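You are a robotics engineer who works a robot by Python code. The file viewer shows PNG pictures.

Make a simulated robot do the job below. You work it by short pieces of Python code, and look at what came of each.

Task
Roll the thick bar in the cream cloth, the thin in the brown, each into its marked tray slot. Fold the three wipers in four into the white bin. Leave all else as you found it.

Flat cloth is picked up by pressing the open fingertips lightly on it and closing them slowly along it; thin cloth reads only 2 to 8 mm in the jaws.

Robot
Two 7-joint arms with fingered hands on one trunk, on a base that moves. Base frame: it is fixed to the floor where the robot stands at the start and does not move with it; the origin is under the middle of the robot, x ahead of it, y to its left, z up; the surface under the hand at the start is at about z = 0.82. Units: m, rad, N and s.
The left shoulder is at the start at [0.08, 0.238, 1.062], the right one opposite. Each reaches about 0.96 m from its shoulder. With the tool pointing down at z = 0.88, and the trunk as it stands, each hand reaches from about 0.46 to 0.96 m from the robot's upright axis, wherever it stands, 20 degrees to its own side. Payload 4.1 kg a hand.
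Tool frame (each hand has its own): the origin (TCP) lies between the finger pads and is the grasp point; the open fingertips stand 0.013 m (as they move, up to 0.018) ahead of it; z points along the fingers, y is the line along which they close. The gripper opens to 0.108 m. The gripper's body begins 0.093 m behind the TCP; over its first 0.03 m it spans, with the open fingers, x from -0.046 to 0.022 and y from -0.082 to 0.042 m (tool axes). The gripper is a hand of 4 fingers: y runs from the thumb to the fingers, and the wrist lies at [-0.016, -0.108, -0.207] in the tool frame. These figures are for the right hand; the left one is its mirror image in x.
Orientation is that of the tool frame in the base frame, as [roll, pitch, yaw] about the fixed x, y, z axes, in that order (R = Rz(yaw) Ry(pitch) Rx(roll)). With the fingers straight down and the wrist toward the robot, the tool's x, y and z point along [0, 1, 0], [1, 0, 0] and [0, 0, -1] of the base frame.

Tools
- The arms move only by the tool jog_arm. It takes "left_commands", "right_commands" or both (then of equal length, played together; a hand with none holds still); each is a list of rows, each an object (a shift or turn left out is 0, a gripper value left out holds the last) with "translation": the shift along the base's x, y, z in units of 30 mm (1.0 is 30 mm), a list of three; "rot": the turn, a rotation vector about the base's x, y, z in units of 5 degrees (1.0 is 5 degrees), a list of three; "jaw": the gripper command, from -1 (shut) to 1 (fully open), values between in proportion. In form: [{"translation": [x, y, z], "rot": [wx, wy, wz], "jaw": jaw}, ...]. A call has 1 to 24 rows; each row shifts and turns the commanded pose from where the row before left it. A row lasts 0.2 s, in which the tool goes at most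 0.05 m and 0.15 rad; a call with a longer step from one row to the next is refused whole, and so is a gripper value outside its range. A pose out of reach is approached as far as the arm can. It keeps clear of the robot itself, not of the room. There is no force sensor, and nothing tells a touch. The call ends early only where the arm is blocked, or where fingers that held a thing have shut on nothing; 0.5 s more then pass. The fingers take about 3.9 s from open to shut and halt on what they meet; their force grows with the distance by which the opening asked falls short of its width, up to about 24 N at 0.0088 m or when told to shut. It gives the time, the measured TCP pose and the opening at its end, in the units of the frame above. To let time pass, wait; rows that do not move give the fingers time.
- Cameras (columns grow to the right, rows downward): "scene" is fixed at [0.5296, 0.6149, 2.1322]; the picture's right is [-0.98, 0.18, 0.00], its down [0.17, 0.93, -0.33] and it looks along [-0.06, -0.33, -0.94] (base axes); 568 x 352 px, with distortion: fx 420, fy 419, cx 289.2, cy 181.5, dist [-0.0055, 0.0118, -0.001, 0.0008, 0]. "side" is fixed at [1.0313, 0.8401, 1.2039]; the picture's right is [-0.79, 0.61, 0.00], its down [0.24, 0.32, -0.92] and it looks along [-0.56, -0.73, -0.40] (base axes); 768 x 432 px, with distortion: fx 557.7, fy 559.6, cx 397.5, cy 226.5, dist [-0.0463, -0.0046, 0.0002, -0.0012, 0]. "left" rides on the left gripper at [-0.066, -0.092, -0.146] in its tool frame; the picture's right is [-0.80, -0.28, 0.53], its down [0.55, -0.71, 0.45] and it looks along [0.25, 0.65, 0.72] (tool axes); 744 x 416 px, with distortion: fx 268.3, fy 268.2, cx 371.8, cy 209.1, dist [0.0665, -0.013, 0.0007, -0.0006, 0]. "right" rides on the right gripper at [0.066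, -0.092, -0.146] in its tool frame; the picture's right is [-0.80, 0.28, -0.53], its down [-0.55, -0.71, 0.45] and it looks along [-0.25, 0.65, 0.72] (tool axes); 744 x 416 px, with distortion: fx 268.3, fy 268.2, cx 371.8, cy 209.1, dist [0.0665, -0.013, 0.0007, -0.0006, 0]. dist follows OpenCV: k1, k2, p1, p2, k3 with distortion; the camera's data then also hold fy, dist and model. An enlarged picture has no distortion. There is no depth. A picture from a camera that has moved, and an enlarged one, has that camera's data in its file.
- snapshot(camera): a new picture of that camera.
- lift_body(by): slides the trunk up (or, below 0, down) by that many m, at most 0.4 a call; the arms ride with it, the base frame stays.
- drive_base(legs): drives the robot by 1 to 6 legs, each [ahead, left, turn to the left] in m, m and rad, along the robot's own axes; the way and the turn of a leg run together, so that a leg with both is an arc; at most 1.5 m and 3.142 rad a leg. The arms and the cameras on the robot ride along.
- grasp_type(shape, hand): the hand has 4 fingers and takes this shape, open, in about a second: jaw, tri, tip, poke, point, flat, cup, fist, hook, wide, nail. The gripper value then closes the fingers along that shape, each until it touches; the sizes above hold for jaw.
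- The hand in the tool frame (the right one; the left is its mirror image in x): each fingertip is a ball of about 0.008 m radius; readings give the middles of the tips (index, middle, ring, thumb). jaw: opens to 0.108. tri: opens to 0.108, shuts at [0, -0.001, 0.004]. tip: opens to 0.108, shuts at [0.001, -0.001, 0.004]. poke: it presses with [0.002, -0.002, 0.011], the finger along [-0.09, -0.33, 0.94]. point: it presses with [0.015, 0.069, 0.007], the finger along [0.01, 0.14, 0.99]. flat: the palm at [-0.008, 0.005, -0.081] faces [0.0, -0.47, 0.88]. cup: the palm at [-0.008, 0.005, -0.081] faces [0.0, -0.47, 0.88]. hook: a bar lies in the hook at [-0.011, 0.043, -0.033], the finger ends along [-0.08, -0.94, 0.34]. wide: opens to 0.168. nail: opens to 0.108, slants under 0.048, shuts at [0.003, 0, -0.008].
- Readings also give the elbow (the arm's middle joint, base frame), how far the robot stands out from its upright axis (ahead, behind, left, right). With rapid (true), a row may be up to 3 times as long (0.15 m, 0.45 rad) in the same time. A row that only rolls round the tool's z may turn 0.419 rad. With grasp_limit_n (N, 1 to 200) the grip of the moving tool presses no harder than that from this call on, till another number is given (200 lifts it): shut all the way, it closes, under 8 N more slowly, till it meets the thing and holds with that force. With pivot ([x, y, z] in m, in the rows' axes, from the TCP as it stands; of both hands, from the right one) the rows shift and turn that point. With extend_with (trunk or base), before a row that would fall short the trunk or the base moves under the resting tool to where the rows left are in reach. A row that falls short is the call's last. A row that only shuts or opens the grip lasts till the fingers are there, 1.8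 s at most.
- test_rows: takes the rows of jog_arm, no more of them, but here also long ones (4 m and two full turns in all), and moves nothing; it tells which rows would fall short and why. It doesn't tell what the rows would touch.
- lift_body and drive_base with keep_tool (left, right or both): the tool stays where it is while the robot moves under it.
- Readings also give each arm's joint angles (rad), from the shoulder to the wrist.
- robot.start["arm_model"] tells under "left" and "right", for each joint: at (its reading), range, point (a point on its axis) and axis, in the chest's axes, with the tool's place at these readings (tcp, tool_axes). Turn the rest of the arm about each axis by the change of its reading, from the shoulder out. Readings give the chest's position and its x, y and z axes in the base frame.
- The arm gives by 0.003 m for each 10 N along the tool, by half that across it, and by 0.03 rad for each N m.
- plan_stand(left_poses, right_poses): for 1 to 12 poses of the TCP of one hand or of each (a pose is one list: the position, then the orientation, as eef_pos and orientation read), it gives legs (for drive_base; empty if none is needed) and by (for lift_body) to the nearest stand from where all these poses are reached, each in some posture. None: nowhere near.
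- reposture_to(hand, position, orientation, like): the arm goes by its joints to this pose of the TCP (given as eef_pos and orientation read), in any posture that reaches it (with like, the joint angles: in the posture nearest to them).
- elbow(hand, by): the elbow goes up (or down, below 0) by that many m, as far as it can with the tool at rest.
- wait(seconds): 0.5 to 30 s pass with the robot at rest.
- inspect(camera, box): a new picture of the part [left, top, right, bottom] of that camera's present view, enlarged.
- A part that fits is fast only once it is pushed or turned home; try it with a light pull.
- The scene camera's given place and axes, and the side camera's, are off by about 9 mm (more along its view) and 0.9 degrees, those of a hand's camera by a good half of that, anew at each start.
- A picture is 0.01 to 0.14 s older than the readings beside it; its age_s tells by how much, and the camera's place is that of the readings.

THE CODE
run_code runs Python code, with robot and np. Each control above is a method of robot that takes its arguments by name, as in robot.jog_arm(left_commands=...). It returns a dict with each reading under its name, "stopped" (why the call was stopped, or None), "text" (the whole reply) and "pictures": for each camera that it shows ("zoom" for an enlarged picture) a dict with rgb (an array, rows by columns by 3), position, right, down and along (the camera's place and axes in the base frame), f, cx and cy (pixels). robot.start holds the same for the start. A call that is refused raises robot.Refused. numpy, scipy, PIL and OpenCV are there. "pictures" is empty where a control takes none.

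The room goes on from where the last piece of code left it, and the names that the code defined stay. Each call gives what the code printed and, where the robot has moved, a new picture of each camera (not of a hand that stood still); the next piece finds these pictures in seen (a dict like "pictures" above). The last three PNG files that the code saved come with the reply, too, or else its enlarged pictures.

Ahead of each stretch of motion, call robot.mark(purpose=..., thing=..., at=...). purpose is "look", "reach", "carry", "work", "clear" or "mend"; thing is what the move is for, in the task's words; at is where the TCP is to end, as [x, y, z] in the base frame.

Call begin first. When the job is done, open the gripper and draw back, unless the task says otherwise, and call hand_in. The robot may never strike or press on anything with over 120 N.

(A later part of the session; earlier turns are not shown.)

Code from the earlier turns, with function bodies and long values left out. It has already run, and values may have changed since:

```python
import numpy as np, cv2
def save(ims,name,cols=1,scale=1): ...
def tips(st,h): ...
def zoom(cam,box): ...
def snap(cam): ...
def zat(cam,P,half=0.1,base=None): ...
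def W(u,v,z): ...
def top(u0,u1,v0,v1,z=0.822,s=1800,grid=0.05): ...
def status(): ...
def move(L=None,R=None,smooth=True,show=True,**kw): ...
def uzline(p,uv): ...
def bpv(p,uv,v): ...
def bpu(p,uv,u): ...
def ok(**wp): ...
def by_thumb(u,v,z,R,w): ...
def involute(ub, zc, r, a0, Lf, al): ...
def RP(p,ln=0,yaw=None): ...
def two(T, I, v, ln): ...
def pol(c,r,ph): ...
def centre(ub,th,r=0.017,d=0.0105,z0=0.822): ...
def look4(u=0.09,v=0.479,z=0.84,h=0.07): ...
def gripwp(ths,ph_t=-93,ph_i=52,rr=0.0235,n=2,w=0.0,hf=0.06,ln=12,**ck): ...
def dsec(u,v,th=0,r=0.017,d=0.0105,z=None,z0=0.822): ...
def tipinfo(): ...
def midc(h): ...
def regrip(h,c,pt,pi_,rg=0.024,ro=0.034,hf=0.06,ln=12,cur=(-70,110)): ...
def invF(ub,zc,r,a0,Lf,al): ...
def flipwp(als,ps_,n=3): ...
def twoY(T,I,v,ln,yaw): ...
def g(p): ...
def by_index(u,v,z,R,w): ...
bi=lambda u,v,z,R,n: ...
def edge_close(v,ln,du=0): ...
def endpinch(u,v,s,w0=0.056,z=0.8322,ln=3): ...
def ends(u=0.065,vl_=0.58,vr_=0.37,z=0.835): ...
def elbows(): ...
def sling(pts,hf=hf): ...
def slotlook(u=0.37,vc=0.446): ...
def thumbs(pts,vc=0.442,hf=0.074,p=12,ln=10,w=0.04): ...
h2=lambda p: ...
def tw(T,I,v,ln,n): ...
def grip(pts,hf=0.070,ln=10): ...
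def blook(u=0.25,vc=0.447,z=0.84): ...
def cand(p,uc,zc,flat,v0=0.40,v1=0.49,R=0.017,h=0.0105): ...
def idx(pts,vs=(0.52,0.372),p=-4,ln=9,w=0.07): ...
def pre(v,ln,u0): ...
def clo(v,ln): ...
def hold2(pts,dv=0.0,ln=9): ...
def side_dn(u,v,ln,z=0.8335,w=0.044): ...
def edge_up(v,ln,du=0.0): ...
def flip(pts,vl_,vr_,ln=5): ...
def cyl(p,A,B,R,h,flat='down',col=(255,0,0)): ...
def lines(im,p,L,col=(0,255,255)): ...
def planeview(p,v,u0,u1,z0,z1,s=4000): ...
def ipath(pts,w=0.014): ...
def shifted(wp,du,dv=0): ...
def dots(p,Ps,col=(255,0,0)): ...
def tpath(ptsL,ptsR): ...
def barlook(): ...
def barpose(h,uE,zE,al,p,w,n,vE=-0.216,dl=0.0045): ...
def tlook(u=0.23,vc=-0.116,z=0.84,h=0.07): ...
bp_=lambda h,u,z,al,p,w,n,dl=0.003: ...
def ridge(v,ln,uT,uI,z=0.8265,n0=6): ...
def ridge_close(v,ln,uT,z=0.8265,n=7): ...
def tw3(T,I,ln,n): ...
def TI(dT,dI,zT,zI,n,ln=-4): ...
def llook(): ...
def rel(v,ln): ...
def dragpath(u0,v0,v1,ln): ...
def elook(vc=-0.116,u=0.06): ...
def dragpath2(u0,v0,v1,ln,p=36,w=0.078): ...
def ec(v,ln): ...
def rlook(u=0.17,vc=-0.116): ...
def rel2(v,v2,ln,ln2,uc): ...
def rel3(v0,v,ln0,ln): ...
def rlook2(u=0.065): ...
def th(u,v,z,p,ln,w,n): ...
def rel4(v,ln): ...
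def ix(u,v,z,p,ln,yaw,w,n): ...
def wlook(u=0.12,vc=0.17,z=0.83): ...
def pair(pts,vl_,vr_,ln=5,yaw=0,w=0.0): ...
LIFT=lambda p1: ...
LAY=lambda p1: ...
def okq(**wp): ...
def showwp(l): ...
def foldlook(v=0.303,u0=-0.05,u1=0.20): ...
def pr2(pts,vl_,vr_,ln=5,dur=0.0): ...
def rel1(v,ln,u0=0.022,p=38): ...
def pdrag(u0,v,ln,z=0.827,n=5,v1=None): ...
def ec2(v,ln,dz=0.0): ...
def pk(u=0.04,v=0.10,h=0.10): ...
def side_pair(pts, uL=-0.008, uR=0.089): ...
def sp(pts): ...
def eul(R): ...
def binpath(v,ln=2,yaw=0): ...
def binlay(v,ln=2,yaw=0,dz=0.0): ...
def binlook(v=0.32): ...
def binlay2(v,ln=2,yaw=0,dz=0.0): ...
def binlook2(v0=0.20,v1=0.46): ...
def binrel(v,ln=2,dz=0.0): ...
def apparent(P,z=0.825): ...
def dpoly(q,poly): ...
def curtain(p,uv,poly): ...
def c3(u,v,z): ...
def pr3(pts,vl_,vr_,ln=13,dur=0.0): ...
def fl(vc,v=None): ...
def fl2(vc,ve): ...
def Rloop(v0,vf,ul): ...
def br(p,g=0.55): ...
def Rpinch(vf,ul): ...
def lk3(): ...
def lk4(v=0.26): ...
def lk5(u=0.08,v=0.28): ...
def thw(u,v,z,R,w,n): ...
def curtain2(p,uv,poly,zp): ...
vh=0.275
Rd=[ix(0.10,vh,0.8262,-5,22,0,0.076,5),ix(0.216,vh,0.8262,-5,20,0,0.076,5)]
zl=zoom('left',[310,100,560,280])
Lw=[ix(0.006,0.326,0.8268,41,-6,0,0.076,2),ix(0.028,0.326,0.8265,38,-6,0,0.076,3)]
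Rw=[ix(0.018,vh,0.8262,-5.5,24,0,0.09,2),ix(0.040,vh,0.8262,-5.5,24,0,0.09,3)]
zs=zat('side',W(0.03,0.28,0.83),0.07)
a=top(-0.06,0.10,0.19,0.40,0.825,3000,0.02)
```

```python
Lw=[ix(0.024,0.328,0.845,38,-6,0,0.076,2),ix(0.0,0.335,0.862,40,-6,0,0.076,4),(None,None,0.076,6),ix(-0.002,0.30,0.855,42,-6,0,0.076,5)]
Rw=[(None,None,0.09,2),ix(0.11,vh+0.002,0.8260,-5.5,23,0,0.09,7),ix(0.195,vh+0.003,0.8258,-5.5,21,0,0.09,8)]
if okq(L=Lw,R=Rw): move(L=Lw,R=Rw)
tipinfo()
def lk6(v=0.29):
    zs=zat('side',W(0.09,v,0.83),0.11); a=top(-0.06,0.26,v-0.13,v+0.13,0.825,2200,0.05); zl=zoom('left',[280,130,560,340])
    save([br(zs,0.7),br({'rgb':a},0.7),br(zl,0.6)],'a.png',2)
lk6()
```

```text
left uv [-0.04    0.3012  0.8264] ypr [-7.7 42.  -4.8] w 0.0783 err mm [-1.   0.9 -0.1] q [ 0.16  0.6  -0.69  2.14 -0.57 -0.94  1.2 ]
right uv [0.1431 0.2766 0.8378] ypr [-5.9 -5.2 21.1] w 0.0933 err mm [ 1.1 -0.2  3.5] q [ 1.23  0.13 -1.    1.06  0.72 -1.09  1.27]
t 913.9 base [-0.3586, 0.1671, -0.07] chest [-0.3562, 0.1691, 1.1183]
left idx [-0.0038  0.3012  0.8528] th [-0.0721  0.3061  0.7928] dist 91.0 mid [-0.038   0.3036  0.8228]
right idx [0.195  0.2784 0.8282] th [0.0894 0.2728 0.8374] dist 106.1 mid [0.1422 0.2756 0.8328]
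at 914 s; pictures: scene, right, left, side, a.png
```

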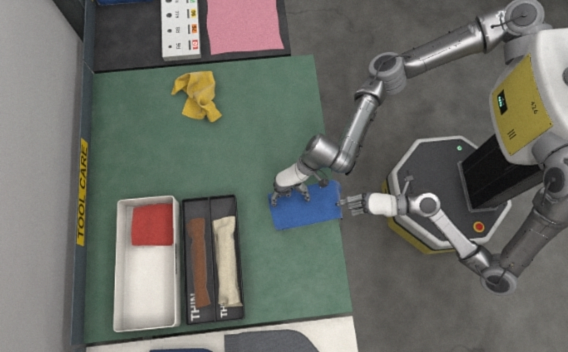

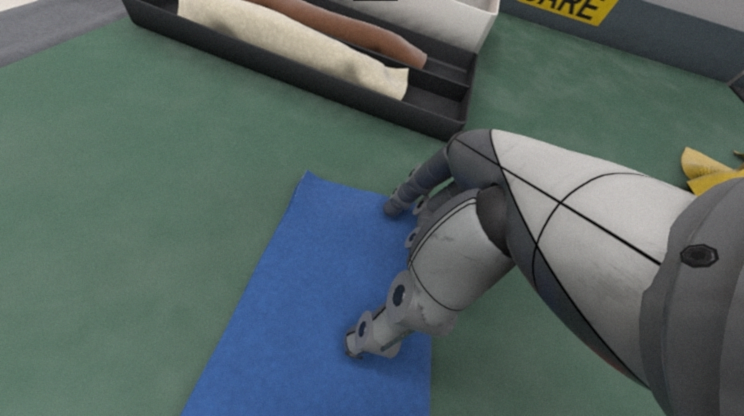

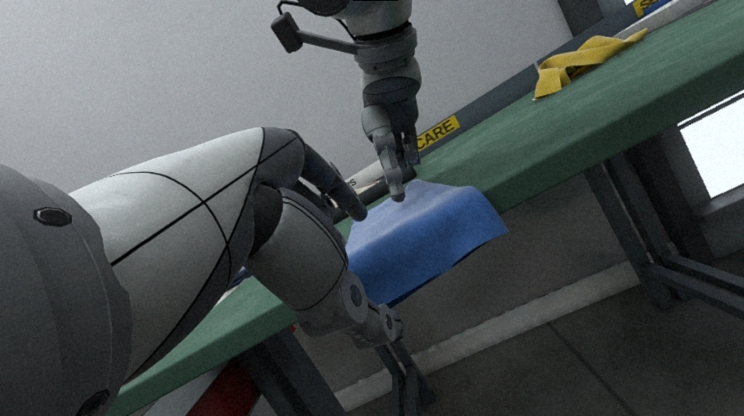

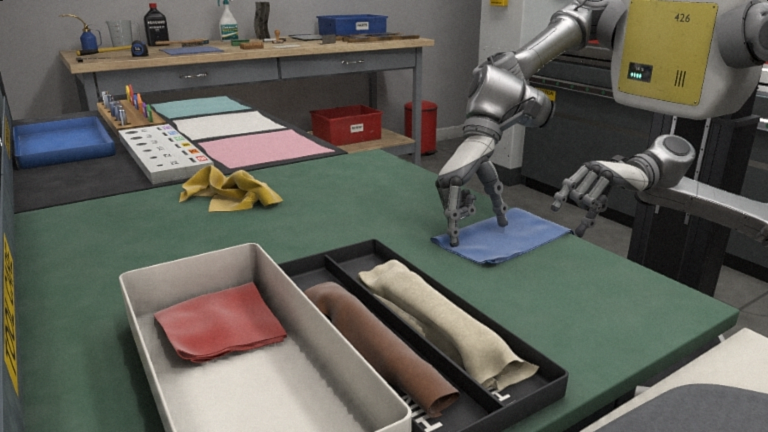

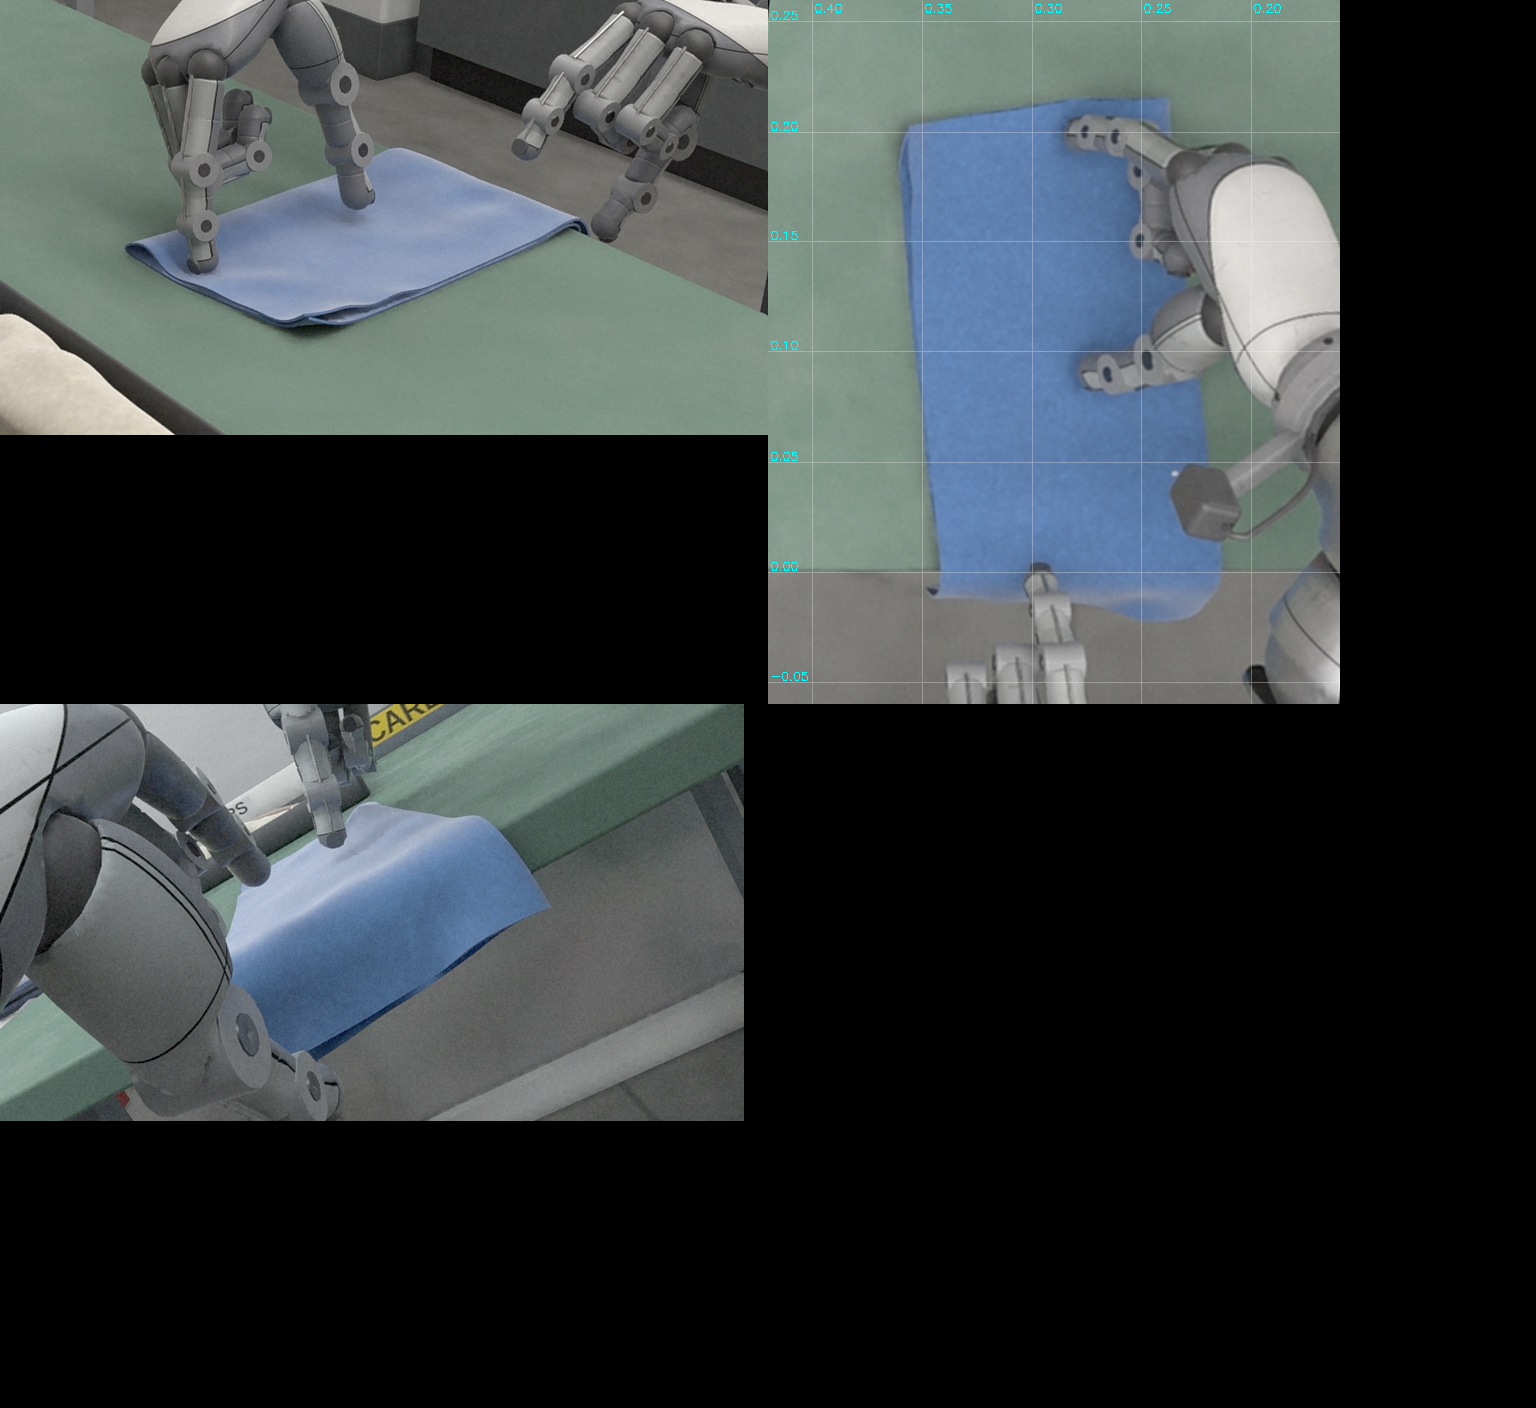

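```python
Rw=[ix(0.223,vh+0.003,0.8258,-5.5,21,0,0.09,4)]
Lw=[ix(-0.002,0.277,0.850,44,-6,0,0.076,4)]
if okq(L=Lw,R=Rw): move(L=Lw,R=Rw)
tipinfo()
def lk6(v=0.29):
    zs=zat('side',W(0.01,v+0.03,0.83),0.06); a=top(-0.06,0.26,v-0.13,v+0.13,0.825,2200,0.05); zl=zoom('left',[280,130,560,340])
    save([br(zs,0.7),br(zl,0.6)],'a.png',2); save([br({'rgb':a},0.7)],'b.png')
lk6()
```

```text
left uv [-0.0389  0.278   0.8201] ypr [-7.8 44.4 -4.5] w 0.0783 err mm [-0.9  0.7 -0.2] q [ 0.15  0.54 -0.72  2.08 -0.68 -0.91  1.24]
right uv [0.1719 0.2768 0.8379] ypr [-5.7 -5.2 20.8] w 0.0935 err mm [ 1.8 -0.   3.6] q [ 1.3   0.07 -1.    0.85  0.8  -1.01  1.16]
t 915.4 base [-0.3586, 0.1671, -0.07] chest [-0.3562, 0.1693, 1.119]
left idx [-0.0038  0.278   0.848 ] th [-0.0695  0.2829  0.7852] dist 91.0 mid [-0.0366  0.2804  0.8166]
right idx [0.2232 0.2784 0.8291] th [0.1182 0.2728 0.8375] dist 105.5 mid [0.1707 0.2756 0.8333]
at 915 s; pictures: scene, right, left, side, a.png, b.png
```

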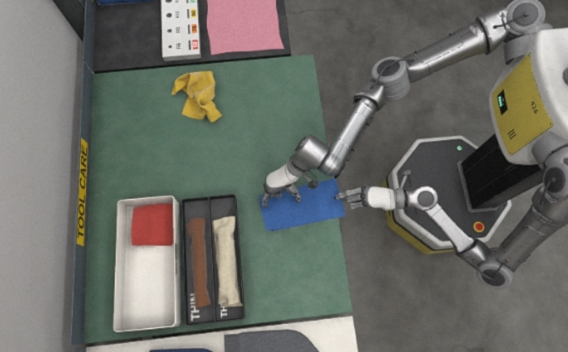

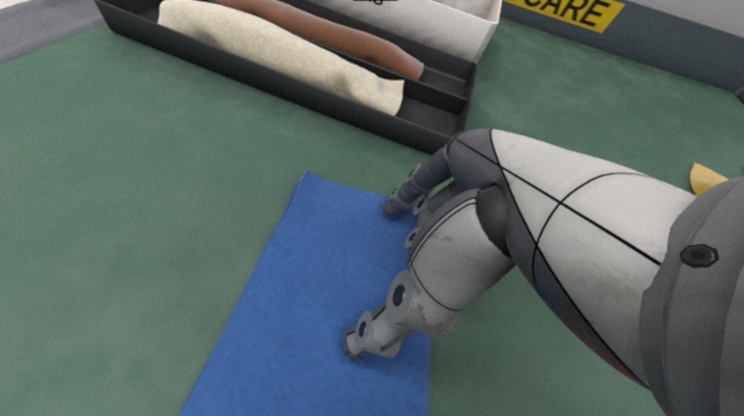

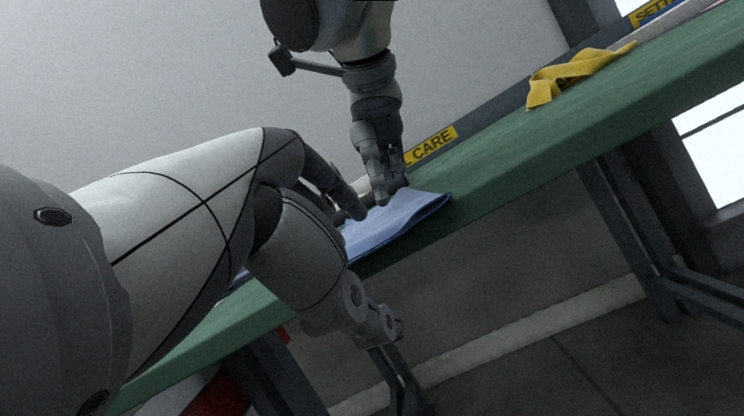

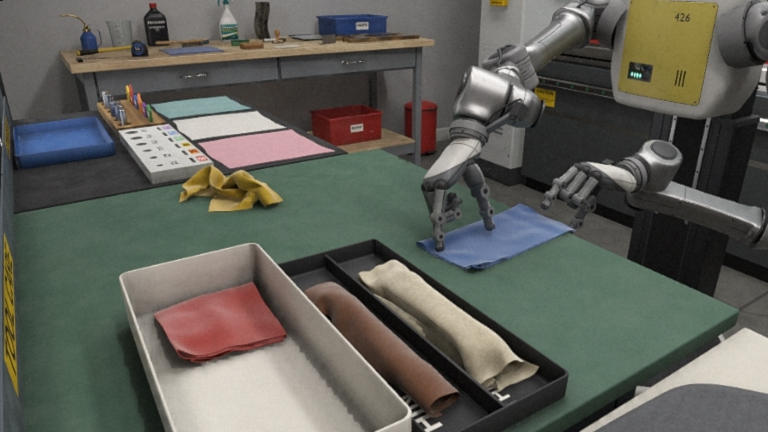

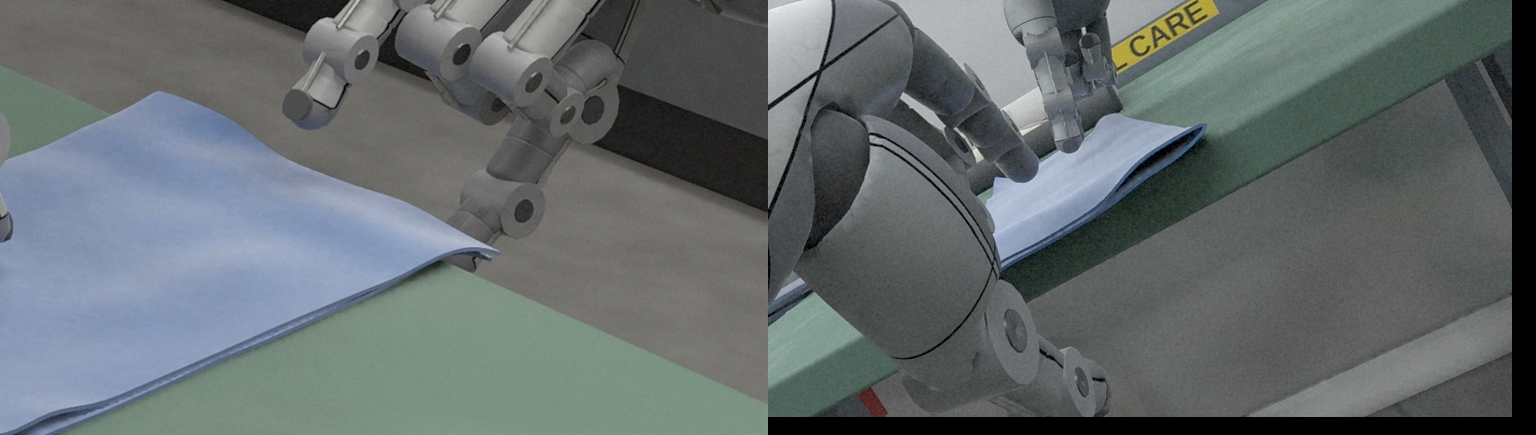

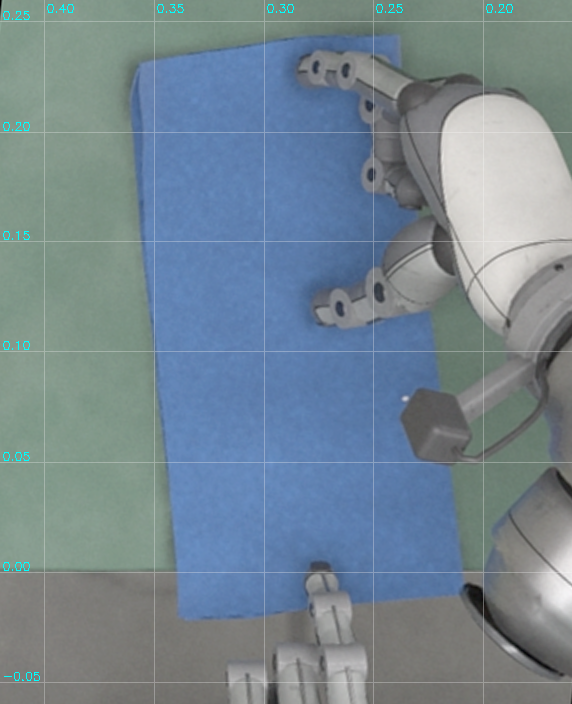

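```python
vn=0.276
Rw=[ix(0.223,0.274,0.86,-5,20,0,0.085,2),(W(0.13,0.17,0.92),RP(2,14),0.07,6),(W(0.04,-0.04,0.98),RP(12,6),0.06,9)]
Lw=[ix(0.003,vn,0.842,44,-6,0,0.076,2),ix(0.003,vn,0.827,44,-6,0,0.074,2),ix(-0.002,vn,0.828,46,-6,0,0.070,2),tw((-0.046,0.770),(-0.002,0.830),vn,-6,3),tw((-0.027,0.780),(-0.001,0.830),vn,-6,3),tw((-0.0145,0.801),(0.000,0.830),vn,-6,5),
    (W(-0.008,vn,0.8265),RP(57,-6),0.004,2),(W(-0.008,vn,0.830),RP(55,-6),0.0,1),(None,None,0.0,3)]
if okq(L=Lw,R=Rw):
    robot.mark(purpose='reach',thing='blue wiper',at=[float(x) for x in W(-0.008,vn,0.83)])
    move(L=Lw,R=Rw)
tipinfo()
lk6()
```

```text
left uv [-0.0087  0.2763  0.8293] ypr [-8.5 55.2 -3.4] w 0.0255 err mm [-0.7  0.4 -0.7] q [ 0.1   0.4  -0.57  1.91 -0.99 -0.62  1.37]
right uv [ 0.0413 -0.0406  0.9808] ypr [-2.7 12.   5.8] w 0.0598 err mm [ 1.3 -0.7  0.8] q [ 0.99  0.92 -0.82  2.13  0.64 -1.47  1.25]
t 921.2 base [-0.3586, 0.1671, -0.07] chest [-0.3558, 0.1674, 1.1189]
left idx [0.0112 0.2762 0.8518] th [-0.0106  0.2751  0.8213] dist 37.5 mid [3.000e-04 2.756e-01 8.366e-01]
right idx [ 0.0786 -0.0404  0.9844] th [ 0.0047 -0.0441  0.9692] dist 75.5 mid [ 0.0416 -0.0422  0.9768]
at 923 s; pictures: scene, right, left, side, a.png, b.png
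```

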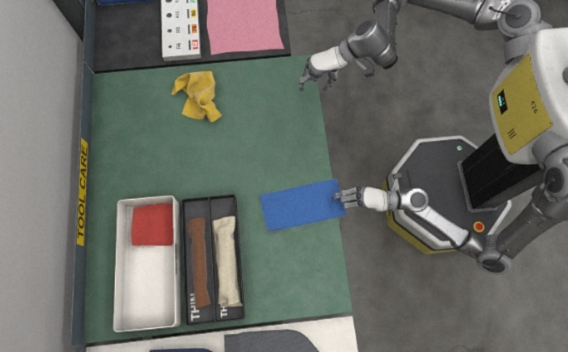

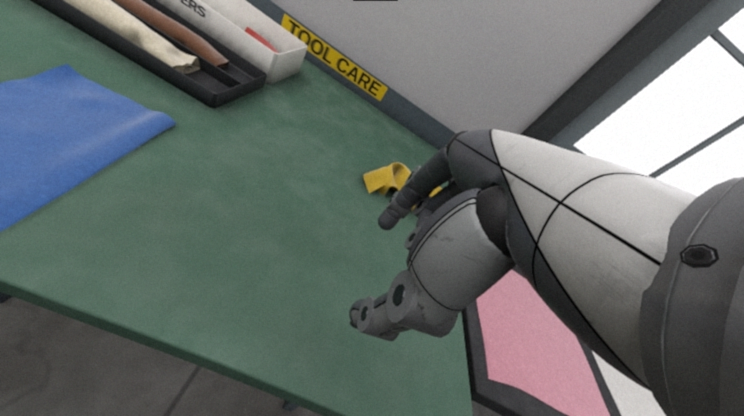

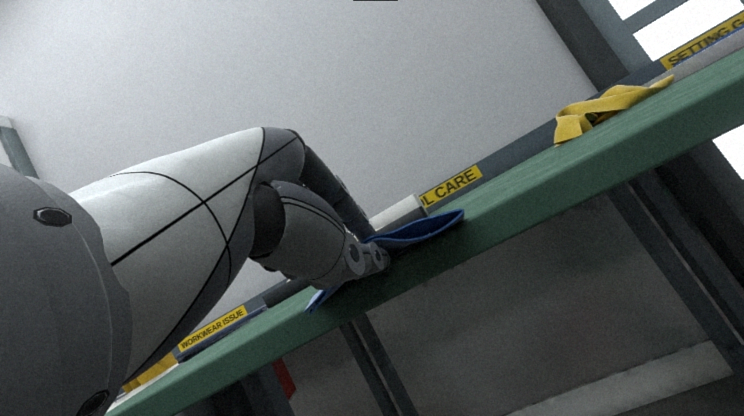

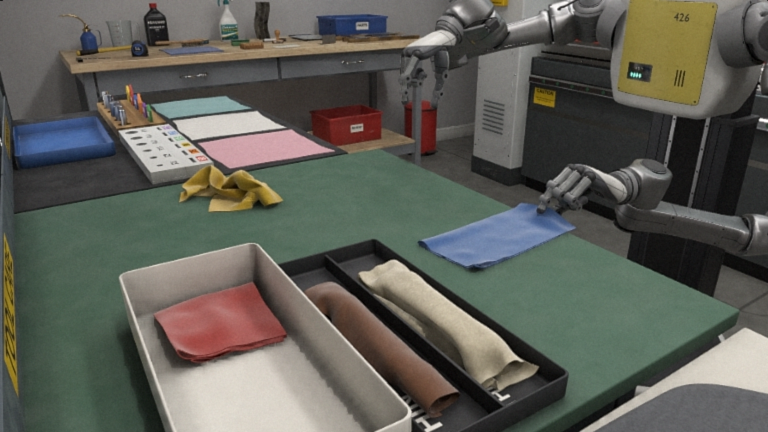

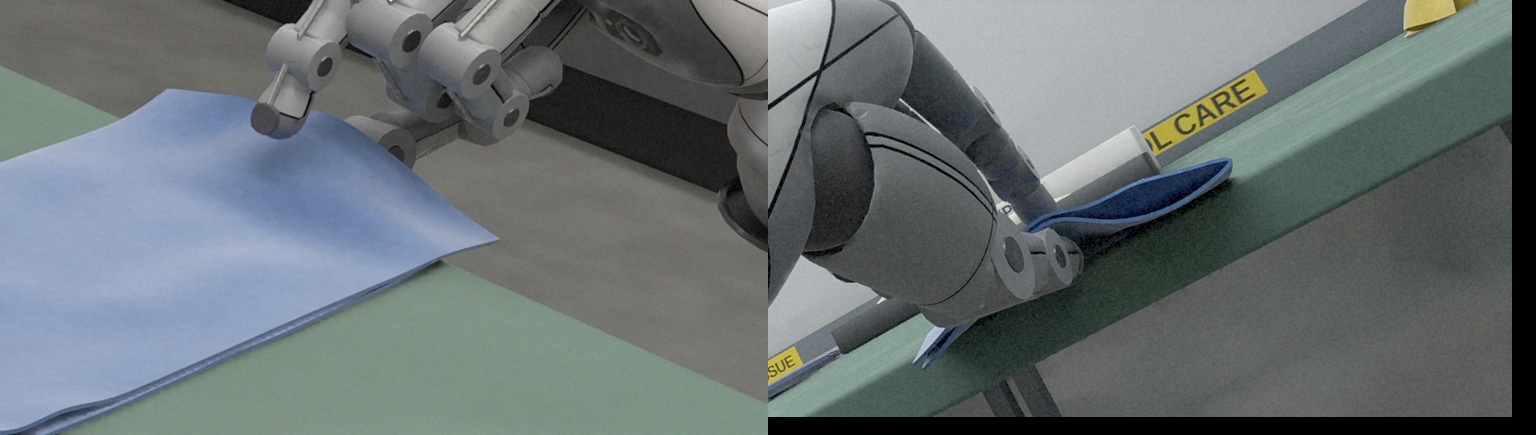

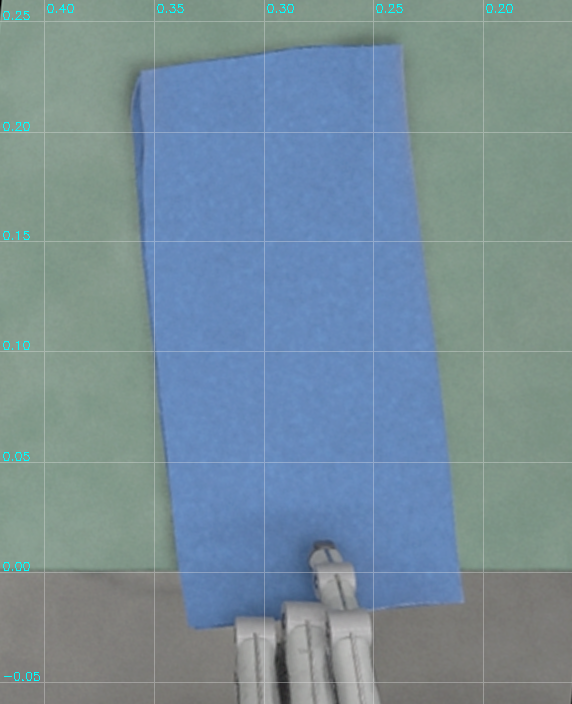

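```python
move(L=[(None,None,0.023,1),(None,None,0.0,7)],show=False); tipinfo()
import time
d=np.linalg.norm(tips('left')[0]-tips('left')[3]) if callable(globals().get('tips')) else None
print(d)
```

```text
left idx [-0.0014  0.2731  0.8331] th [-0.0127  0.2743  0.8205] dist 17.0 mid [-0.007   0.2737  0.8268]
right idx [ 0.0781 -0.0405  0.984 ] th [ 0.0042 -0.0441  0.9688] dist 75.5 mid [ 0.0412 -0.0423  0.9764]
Traceback (most recent call last):
  File "code270", line 4, in <module>
    d=np.linalg.norm(tips('left')[0]-tips('left')[3]) if callable(globals().get('tips')) else None
                     ~~~~^^^^^^^^
TypeError: tips() missing 1 required positional argument: 'h'
at 927 s; pictures: scene, left, side
```

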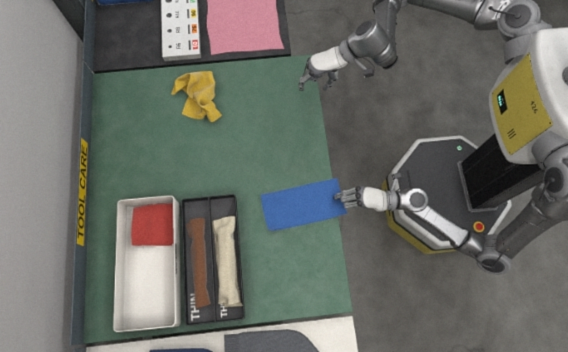

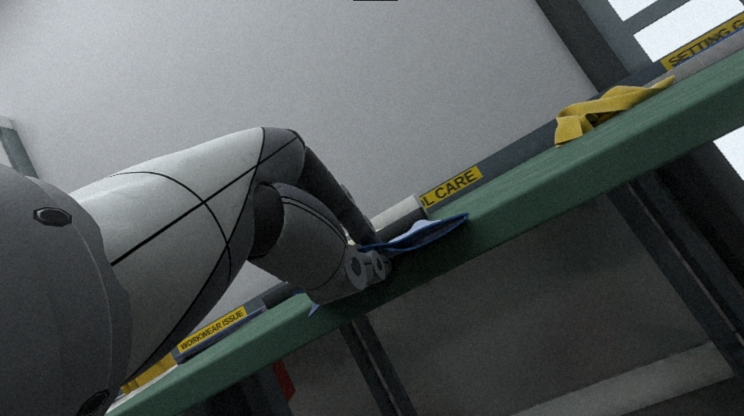

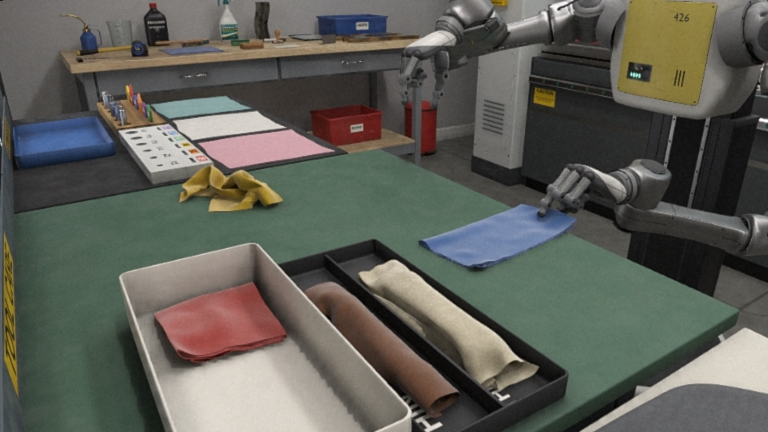

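```python
Lw=[(W(0.0,vn,0.875),RP(50,-6),0.0,3),(W(0.015,vn,0.97),RP(35,-8),0.0,4),(W(-0.005,vn,1.045),RP(25,-10),0.0,3),(W(-0.018,vn,1.080),RP(22,-10),0.0,2)]
if okq(L=Lw):
    robot.mark(purpose='work',thing='blue wiper',at=[float(x) for x in W(0.04,vn,0.85)])
    move(L=Lw)
tipinfo()
z1=zat('side',W(0.0,vn,0.95),0.17); z2=zat('scene',W(0.0,vn,0.92),0.10)
save([z1,z2],'a.png',2)
```

```text
left uv [-0.0181  0.2761  1.0797] ypr [-7.5 22.3 -9.3] w 0.0024 err mm [-0.1  0.1 -0.3] q [ 0.87  0.6  -0.38  2.35  0.46 -1.86  1.01]
right uv [ 0.0408 -0.0405  0.9804] ypr [-2.7 12.   5.8] w 0.0598 err mm [ 0.8 -0.5  0.4] q [ 0.99  0.92 -0.83  2.13  0.64 -1.46  1.26]
t 929.9 base [-0.3586, 0.1671, -0.07] chest [-0.355, 0.1675, 1.119]
left idx [-0.0111  0.2736  1.0784] th [-0.0256  0.2744  1.0736] dist 15.3 mid [-0.0184  0.274   1.076 ]
right idx [ 0.0781 -0.0403  0.984 ] th [ 0.0042 -0.0439  0.9688] dist 75.5 mid [ 0.0412 -0.0421  0.9764]
at 931 s; pictures: scene, left, side, a.png
```

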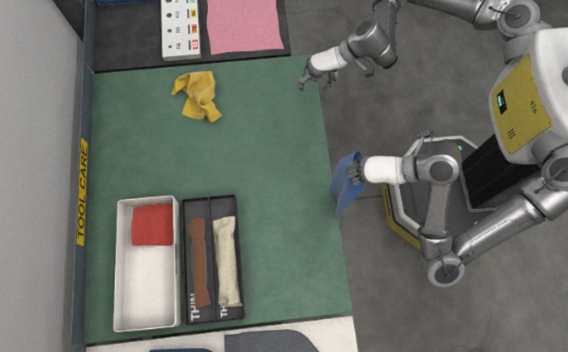

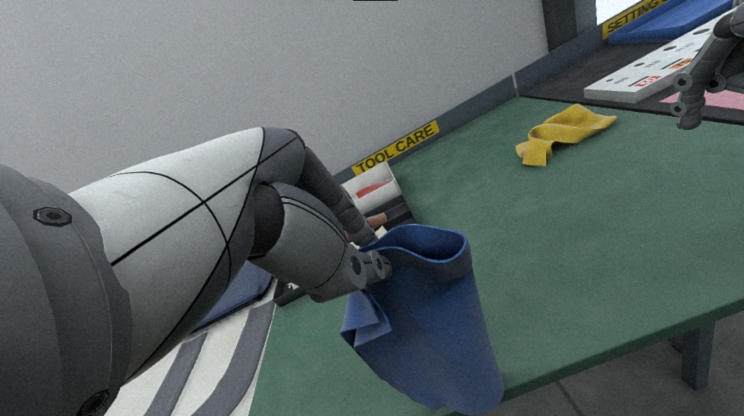

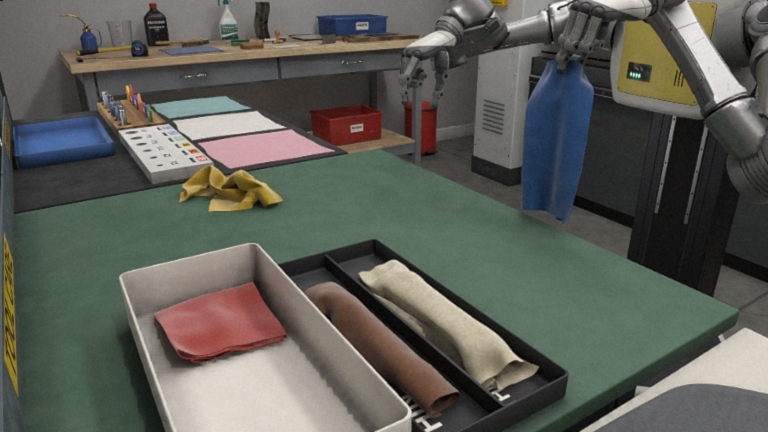

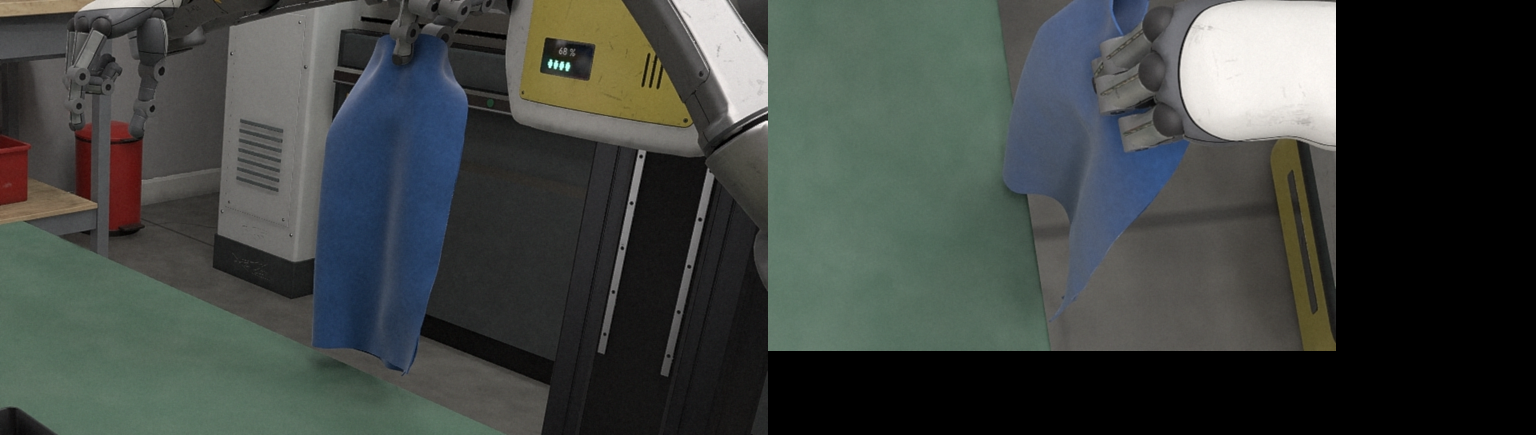

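```python
import inspect as _i
print(status())
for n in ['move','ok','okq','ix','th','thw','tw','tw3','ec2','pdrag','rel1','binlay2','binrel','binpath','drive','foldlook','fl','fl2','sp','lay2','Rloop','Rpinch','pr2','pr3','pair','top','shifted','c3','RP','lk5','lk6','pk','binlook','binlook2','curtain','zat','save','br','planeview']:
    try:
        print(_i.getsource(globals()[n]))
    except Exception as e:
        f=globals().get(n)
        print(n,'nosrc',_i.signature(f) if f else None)
```

```text
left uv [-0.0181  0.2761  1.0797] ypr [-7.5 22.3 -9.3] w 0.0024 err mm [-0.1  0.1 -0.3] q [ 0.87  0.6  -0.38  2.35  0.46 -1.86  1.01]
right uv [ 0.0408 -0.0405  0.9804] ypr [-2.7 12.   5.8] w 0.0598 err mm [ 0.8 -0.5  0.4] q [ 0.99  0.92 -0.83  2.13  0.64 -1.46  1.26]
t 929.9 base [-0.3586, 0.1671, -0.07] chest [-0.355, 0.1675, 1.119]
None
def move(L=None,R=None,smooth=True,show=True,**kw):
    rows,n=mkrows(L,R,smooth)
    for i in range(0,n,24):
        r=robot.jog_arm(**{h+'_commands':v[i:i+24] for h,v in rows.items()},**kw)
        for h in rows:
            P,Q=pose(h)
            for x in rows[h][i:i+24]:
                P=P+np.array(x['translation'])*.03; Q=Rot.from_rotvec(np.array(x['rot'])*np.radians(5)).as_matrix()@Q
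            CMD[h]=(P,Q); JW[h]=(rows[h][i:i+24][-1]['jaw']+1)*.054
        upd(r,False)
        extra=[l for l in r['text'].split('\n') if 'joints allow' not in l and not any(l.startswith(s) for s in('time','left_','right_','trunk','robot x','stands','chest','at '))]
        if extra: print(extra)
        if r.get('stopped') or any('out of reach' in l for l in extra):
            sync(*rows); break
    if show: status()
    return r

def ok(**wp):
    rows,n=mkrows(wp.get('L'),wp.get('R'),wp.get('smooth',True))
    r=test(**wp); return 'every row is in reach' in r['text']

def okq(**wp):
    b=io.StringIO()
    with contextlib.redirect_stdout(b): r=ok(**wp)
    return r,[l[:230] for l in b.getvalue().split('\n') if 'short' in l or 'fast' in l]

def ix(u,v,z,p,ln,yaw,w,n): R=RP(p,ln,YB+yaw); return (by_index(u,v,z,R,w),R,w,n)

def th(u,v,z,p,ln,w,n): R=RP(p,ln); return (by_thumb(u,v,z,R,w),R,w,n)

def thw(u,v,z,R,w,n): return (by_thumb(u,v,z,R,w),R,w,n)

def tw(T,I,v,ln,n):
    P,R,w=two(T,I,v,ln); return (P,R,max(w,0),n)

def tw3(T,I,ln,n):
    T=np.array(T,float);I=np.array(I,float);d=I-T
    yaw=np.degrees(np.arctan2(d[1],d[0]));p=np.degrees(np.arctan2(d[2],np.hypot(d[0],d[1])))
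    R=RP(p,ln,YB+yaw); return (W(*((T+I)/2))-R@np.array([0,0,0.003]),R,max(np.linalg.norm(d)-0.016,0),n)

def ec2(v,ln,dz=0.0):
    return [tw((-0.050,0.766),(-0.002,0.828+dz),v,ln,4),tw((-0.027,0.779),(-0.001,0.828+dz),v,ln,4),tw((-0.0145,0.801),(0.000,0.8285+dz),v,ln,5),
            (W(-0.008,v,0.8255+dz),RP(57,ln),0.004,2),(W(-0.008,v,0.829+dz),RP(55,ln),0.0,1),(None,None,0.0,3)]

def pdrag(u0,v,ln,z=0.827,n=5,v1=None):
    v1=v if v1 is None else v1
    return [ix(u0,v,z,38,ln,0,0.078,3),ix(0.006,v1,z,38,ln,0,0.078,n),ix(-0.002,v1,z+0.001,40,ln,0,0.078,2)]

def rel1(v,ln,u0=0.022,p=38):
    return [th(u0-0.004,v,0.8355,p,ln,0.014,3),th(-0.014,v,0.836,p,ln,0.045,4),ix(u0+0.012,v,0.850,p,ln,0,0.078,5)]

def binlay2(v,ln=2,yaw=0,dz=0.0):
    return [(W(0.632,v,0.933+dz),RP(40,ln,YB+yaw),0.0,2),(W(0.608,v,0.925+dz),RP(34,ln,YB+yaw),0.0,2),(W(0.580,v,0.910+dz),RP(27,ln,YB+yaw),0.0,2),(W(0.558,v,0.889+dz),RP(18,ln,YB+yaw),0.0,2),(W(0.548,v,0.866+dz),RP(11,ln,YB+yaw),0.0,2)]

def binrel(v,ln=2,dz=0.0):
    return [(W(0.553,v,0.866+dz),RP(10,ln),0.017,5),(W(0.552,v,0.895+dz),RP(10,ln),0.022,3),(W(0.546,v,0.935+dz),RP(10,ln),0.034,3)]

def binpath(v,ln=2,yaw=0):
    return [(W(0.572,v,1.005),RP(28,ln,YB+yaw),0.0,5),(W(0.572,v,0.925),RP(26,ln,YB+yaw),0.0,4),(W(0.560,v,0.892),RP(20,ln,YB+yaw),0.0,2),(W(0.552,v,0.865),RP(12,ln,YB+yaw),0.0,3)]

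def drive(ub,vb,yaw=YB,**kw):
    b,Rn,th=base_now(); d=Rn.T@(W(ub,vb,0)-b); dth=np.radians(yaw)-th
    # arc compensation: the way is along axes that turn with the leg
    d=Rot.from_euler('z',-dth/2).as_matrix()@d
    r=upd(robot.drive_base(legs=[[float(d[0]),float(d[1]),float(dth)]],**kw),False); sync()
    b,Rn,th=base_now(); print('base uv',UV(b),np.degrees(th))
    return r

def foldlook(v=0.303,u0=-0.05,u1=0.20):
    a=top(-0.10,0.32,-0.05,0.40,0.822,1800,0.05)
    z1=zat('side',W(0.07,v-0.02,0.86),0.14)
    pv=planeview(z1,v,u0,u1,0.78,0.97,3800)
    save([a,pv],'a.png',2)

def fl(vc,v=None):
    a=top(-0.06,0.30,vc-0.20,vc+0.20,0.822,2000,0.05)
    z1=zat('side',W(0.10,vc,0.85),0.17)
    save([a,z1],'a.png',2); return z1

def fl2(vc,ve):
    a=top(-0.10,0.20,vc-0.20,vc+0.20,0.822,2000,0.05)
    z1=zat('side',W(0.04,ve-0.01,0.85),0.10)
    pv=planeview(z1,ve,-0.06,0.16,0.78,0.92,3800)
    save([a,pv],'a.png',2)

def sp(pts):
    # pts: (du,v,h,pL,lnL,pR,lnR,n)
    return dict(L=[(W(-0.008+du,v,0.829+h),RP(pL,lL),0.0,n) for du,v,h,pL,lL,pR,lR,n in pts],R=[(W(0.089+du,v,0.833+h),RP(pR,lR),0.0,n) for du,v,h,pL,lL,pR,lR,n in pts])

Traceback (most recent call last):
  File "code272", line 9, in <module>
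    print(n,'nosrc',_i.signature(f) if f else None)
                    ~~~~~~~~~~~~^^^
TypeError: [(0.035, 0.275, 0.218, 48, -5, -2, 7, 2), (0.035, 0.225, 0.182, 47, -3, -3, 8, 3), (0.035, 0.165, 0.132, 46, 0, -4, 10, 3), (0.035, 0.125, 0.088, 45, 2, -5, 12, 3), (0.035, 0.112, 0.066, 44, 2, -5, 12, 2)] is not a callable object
at 931 s; pictures: none, as the robot has not moved
```

```python
a=snap('scene'); b=zat('side',W(0.05,0.27,0.93),0.22); c=snap('right')
save([top(-0.10,0.55,-0.28,0.45,0.822,1100,0.05),b],'a.png',2)
```

```text
at 932 s; pictures: a.png
```

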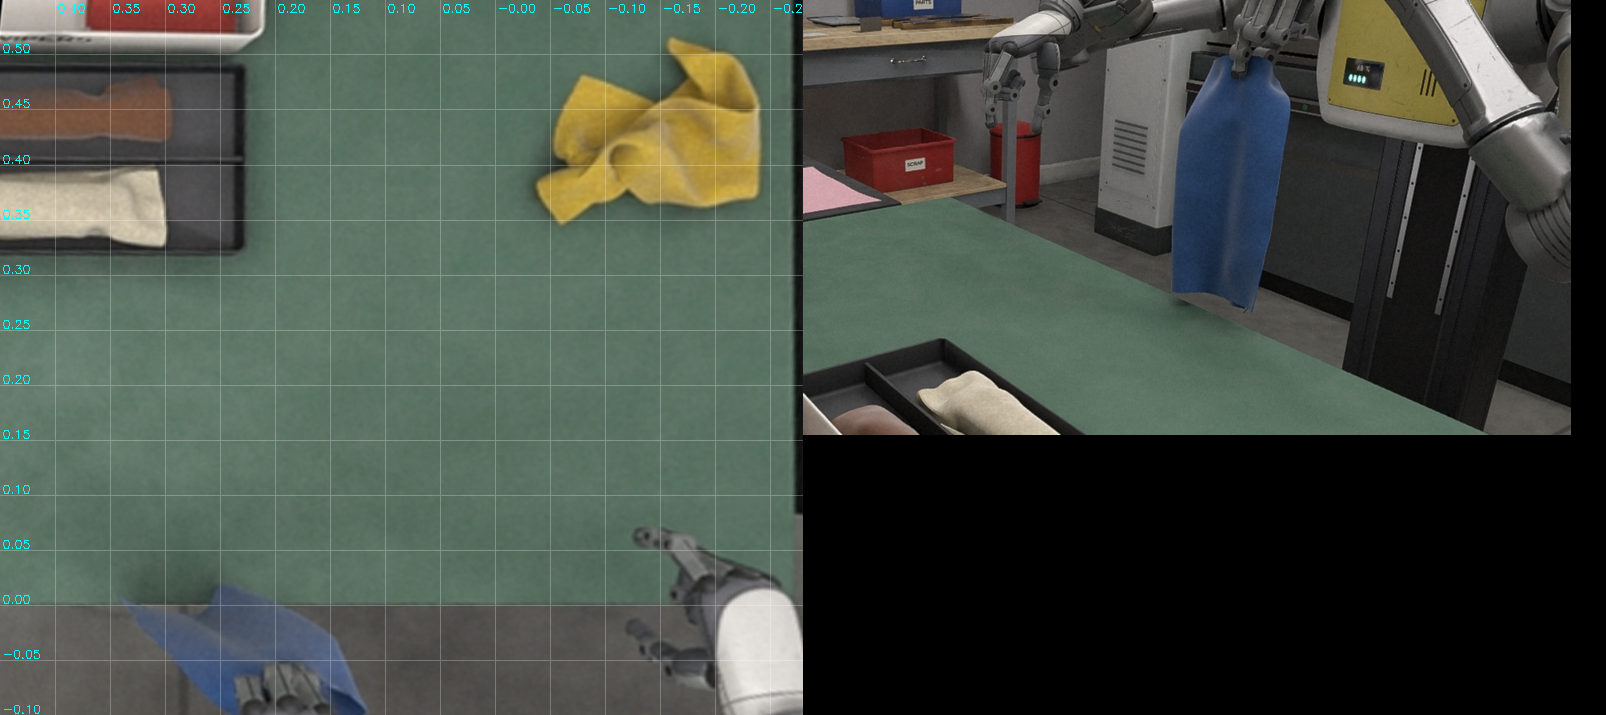

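```python
vS=0.276
wp=dict(L=[(W(0.008,vS,1.070),RP(22,-9),0.0,3),(W(0.045,vS,1.044),RP(21,-8),0.0,3),(W(0.102,vS,0.995),RP(19,-7),0.0,3),(W(0.157,vS,0.945),RP(17,-6),0.0,3),(W(0.190,vS,0.908),RP(15,-5),0.0,3)])
r=okq(**wp); print(r)
if r[0]:
    robot.mark(purpose='work',thing='blue wiper',at=W(0.190,vS,0.908).tolist())
    move(**wp); fl(vS)
```

```text
(True, [])
left uv [0.1902 0.2764 0.9067] ypr [-5.1 15.2 -4.8] w 0.0013 err mm [ 0.2  0.4 -1.3] q [ 0.91  0.48 -0.58  1.51  0.34 -1.25  0.81]
right uv [ 0.0409 -0.0407  0.9803] ypr [-2.7 12.   5.8] w 0.0598 err mm [ 0.9 -0.7  0.3] q [ 0.99  0.92 -0.83  2.13  0.64 -1.46  1.26]
t 935.9 base [-0.3586, 0.1671, -0.07] chest [-0.3543, 0.1673, 1.1188]
at 936 s; pictures: scene, left, side, a.png
```

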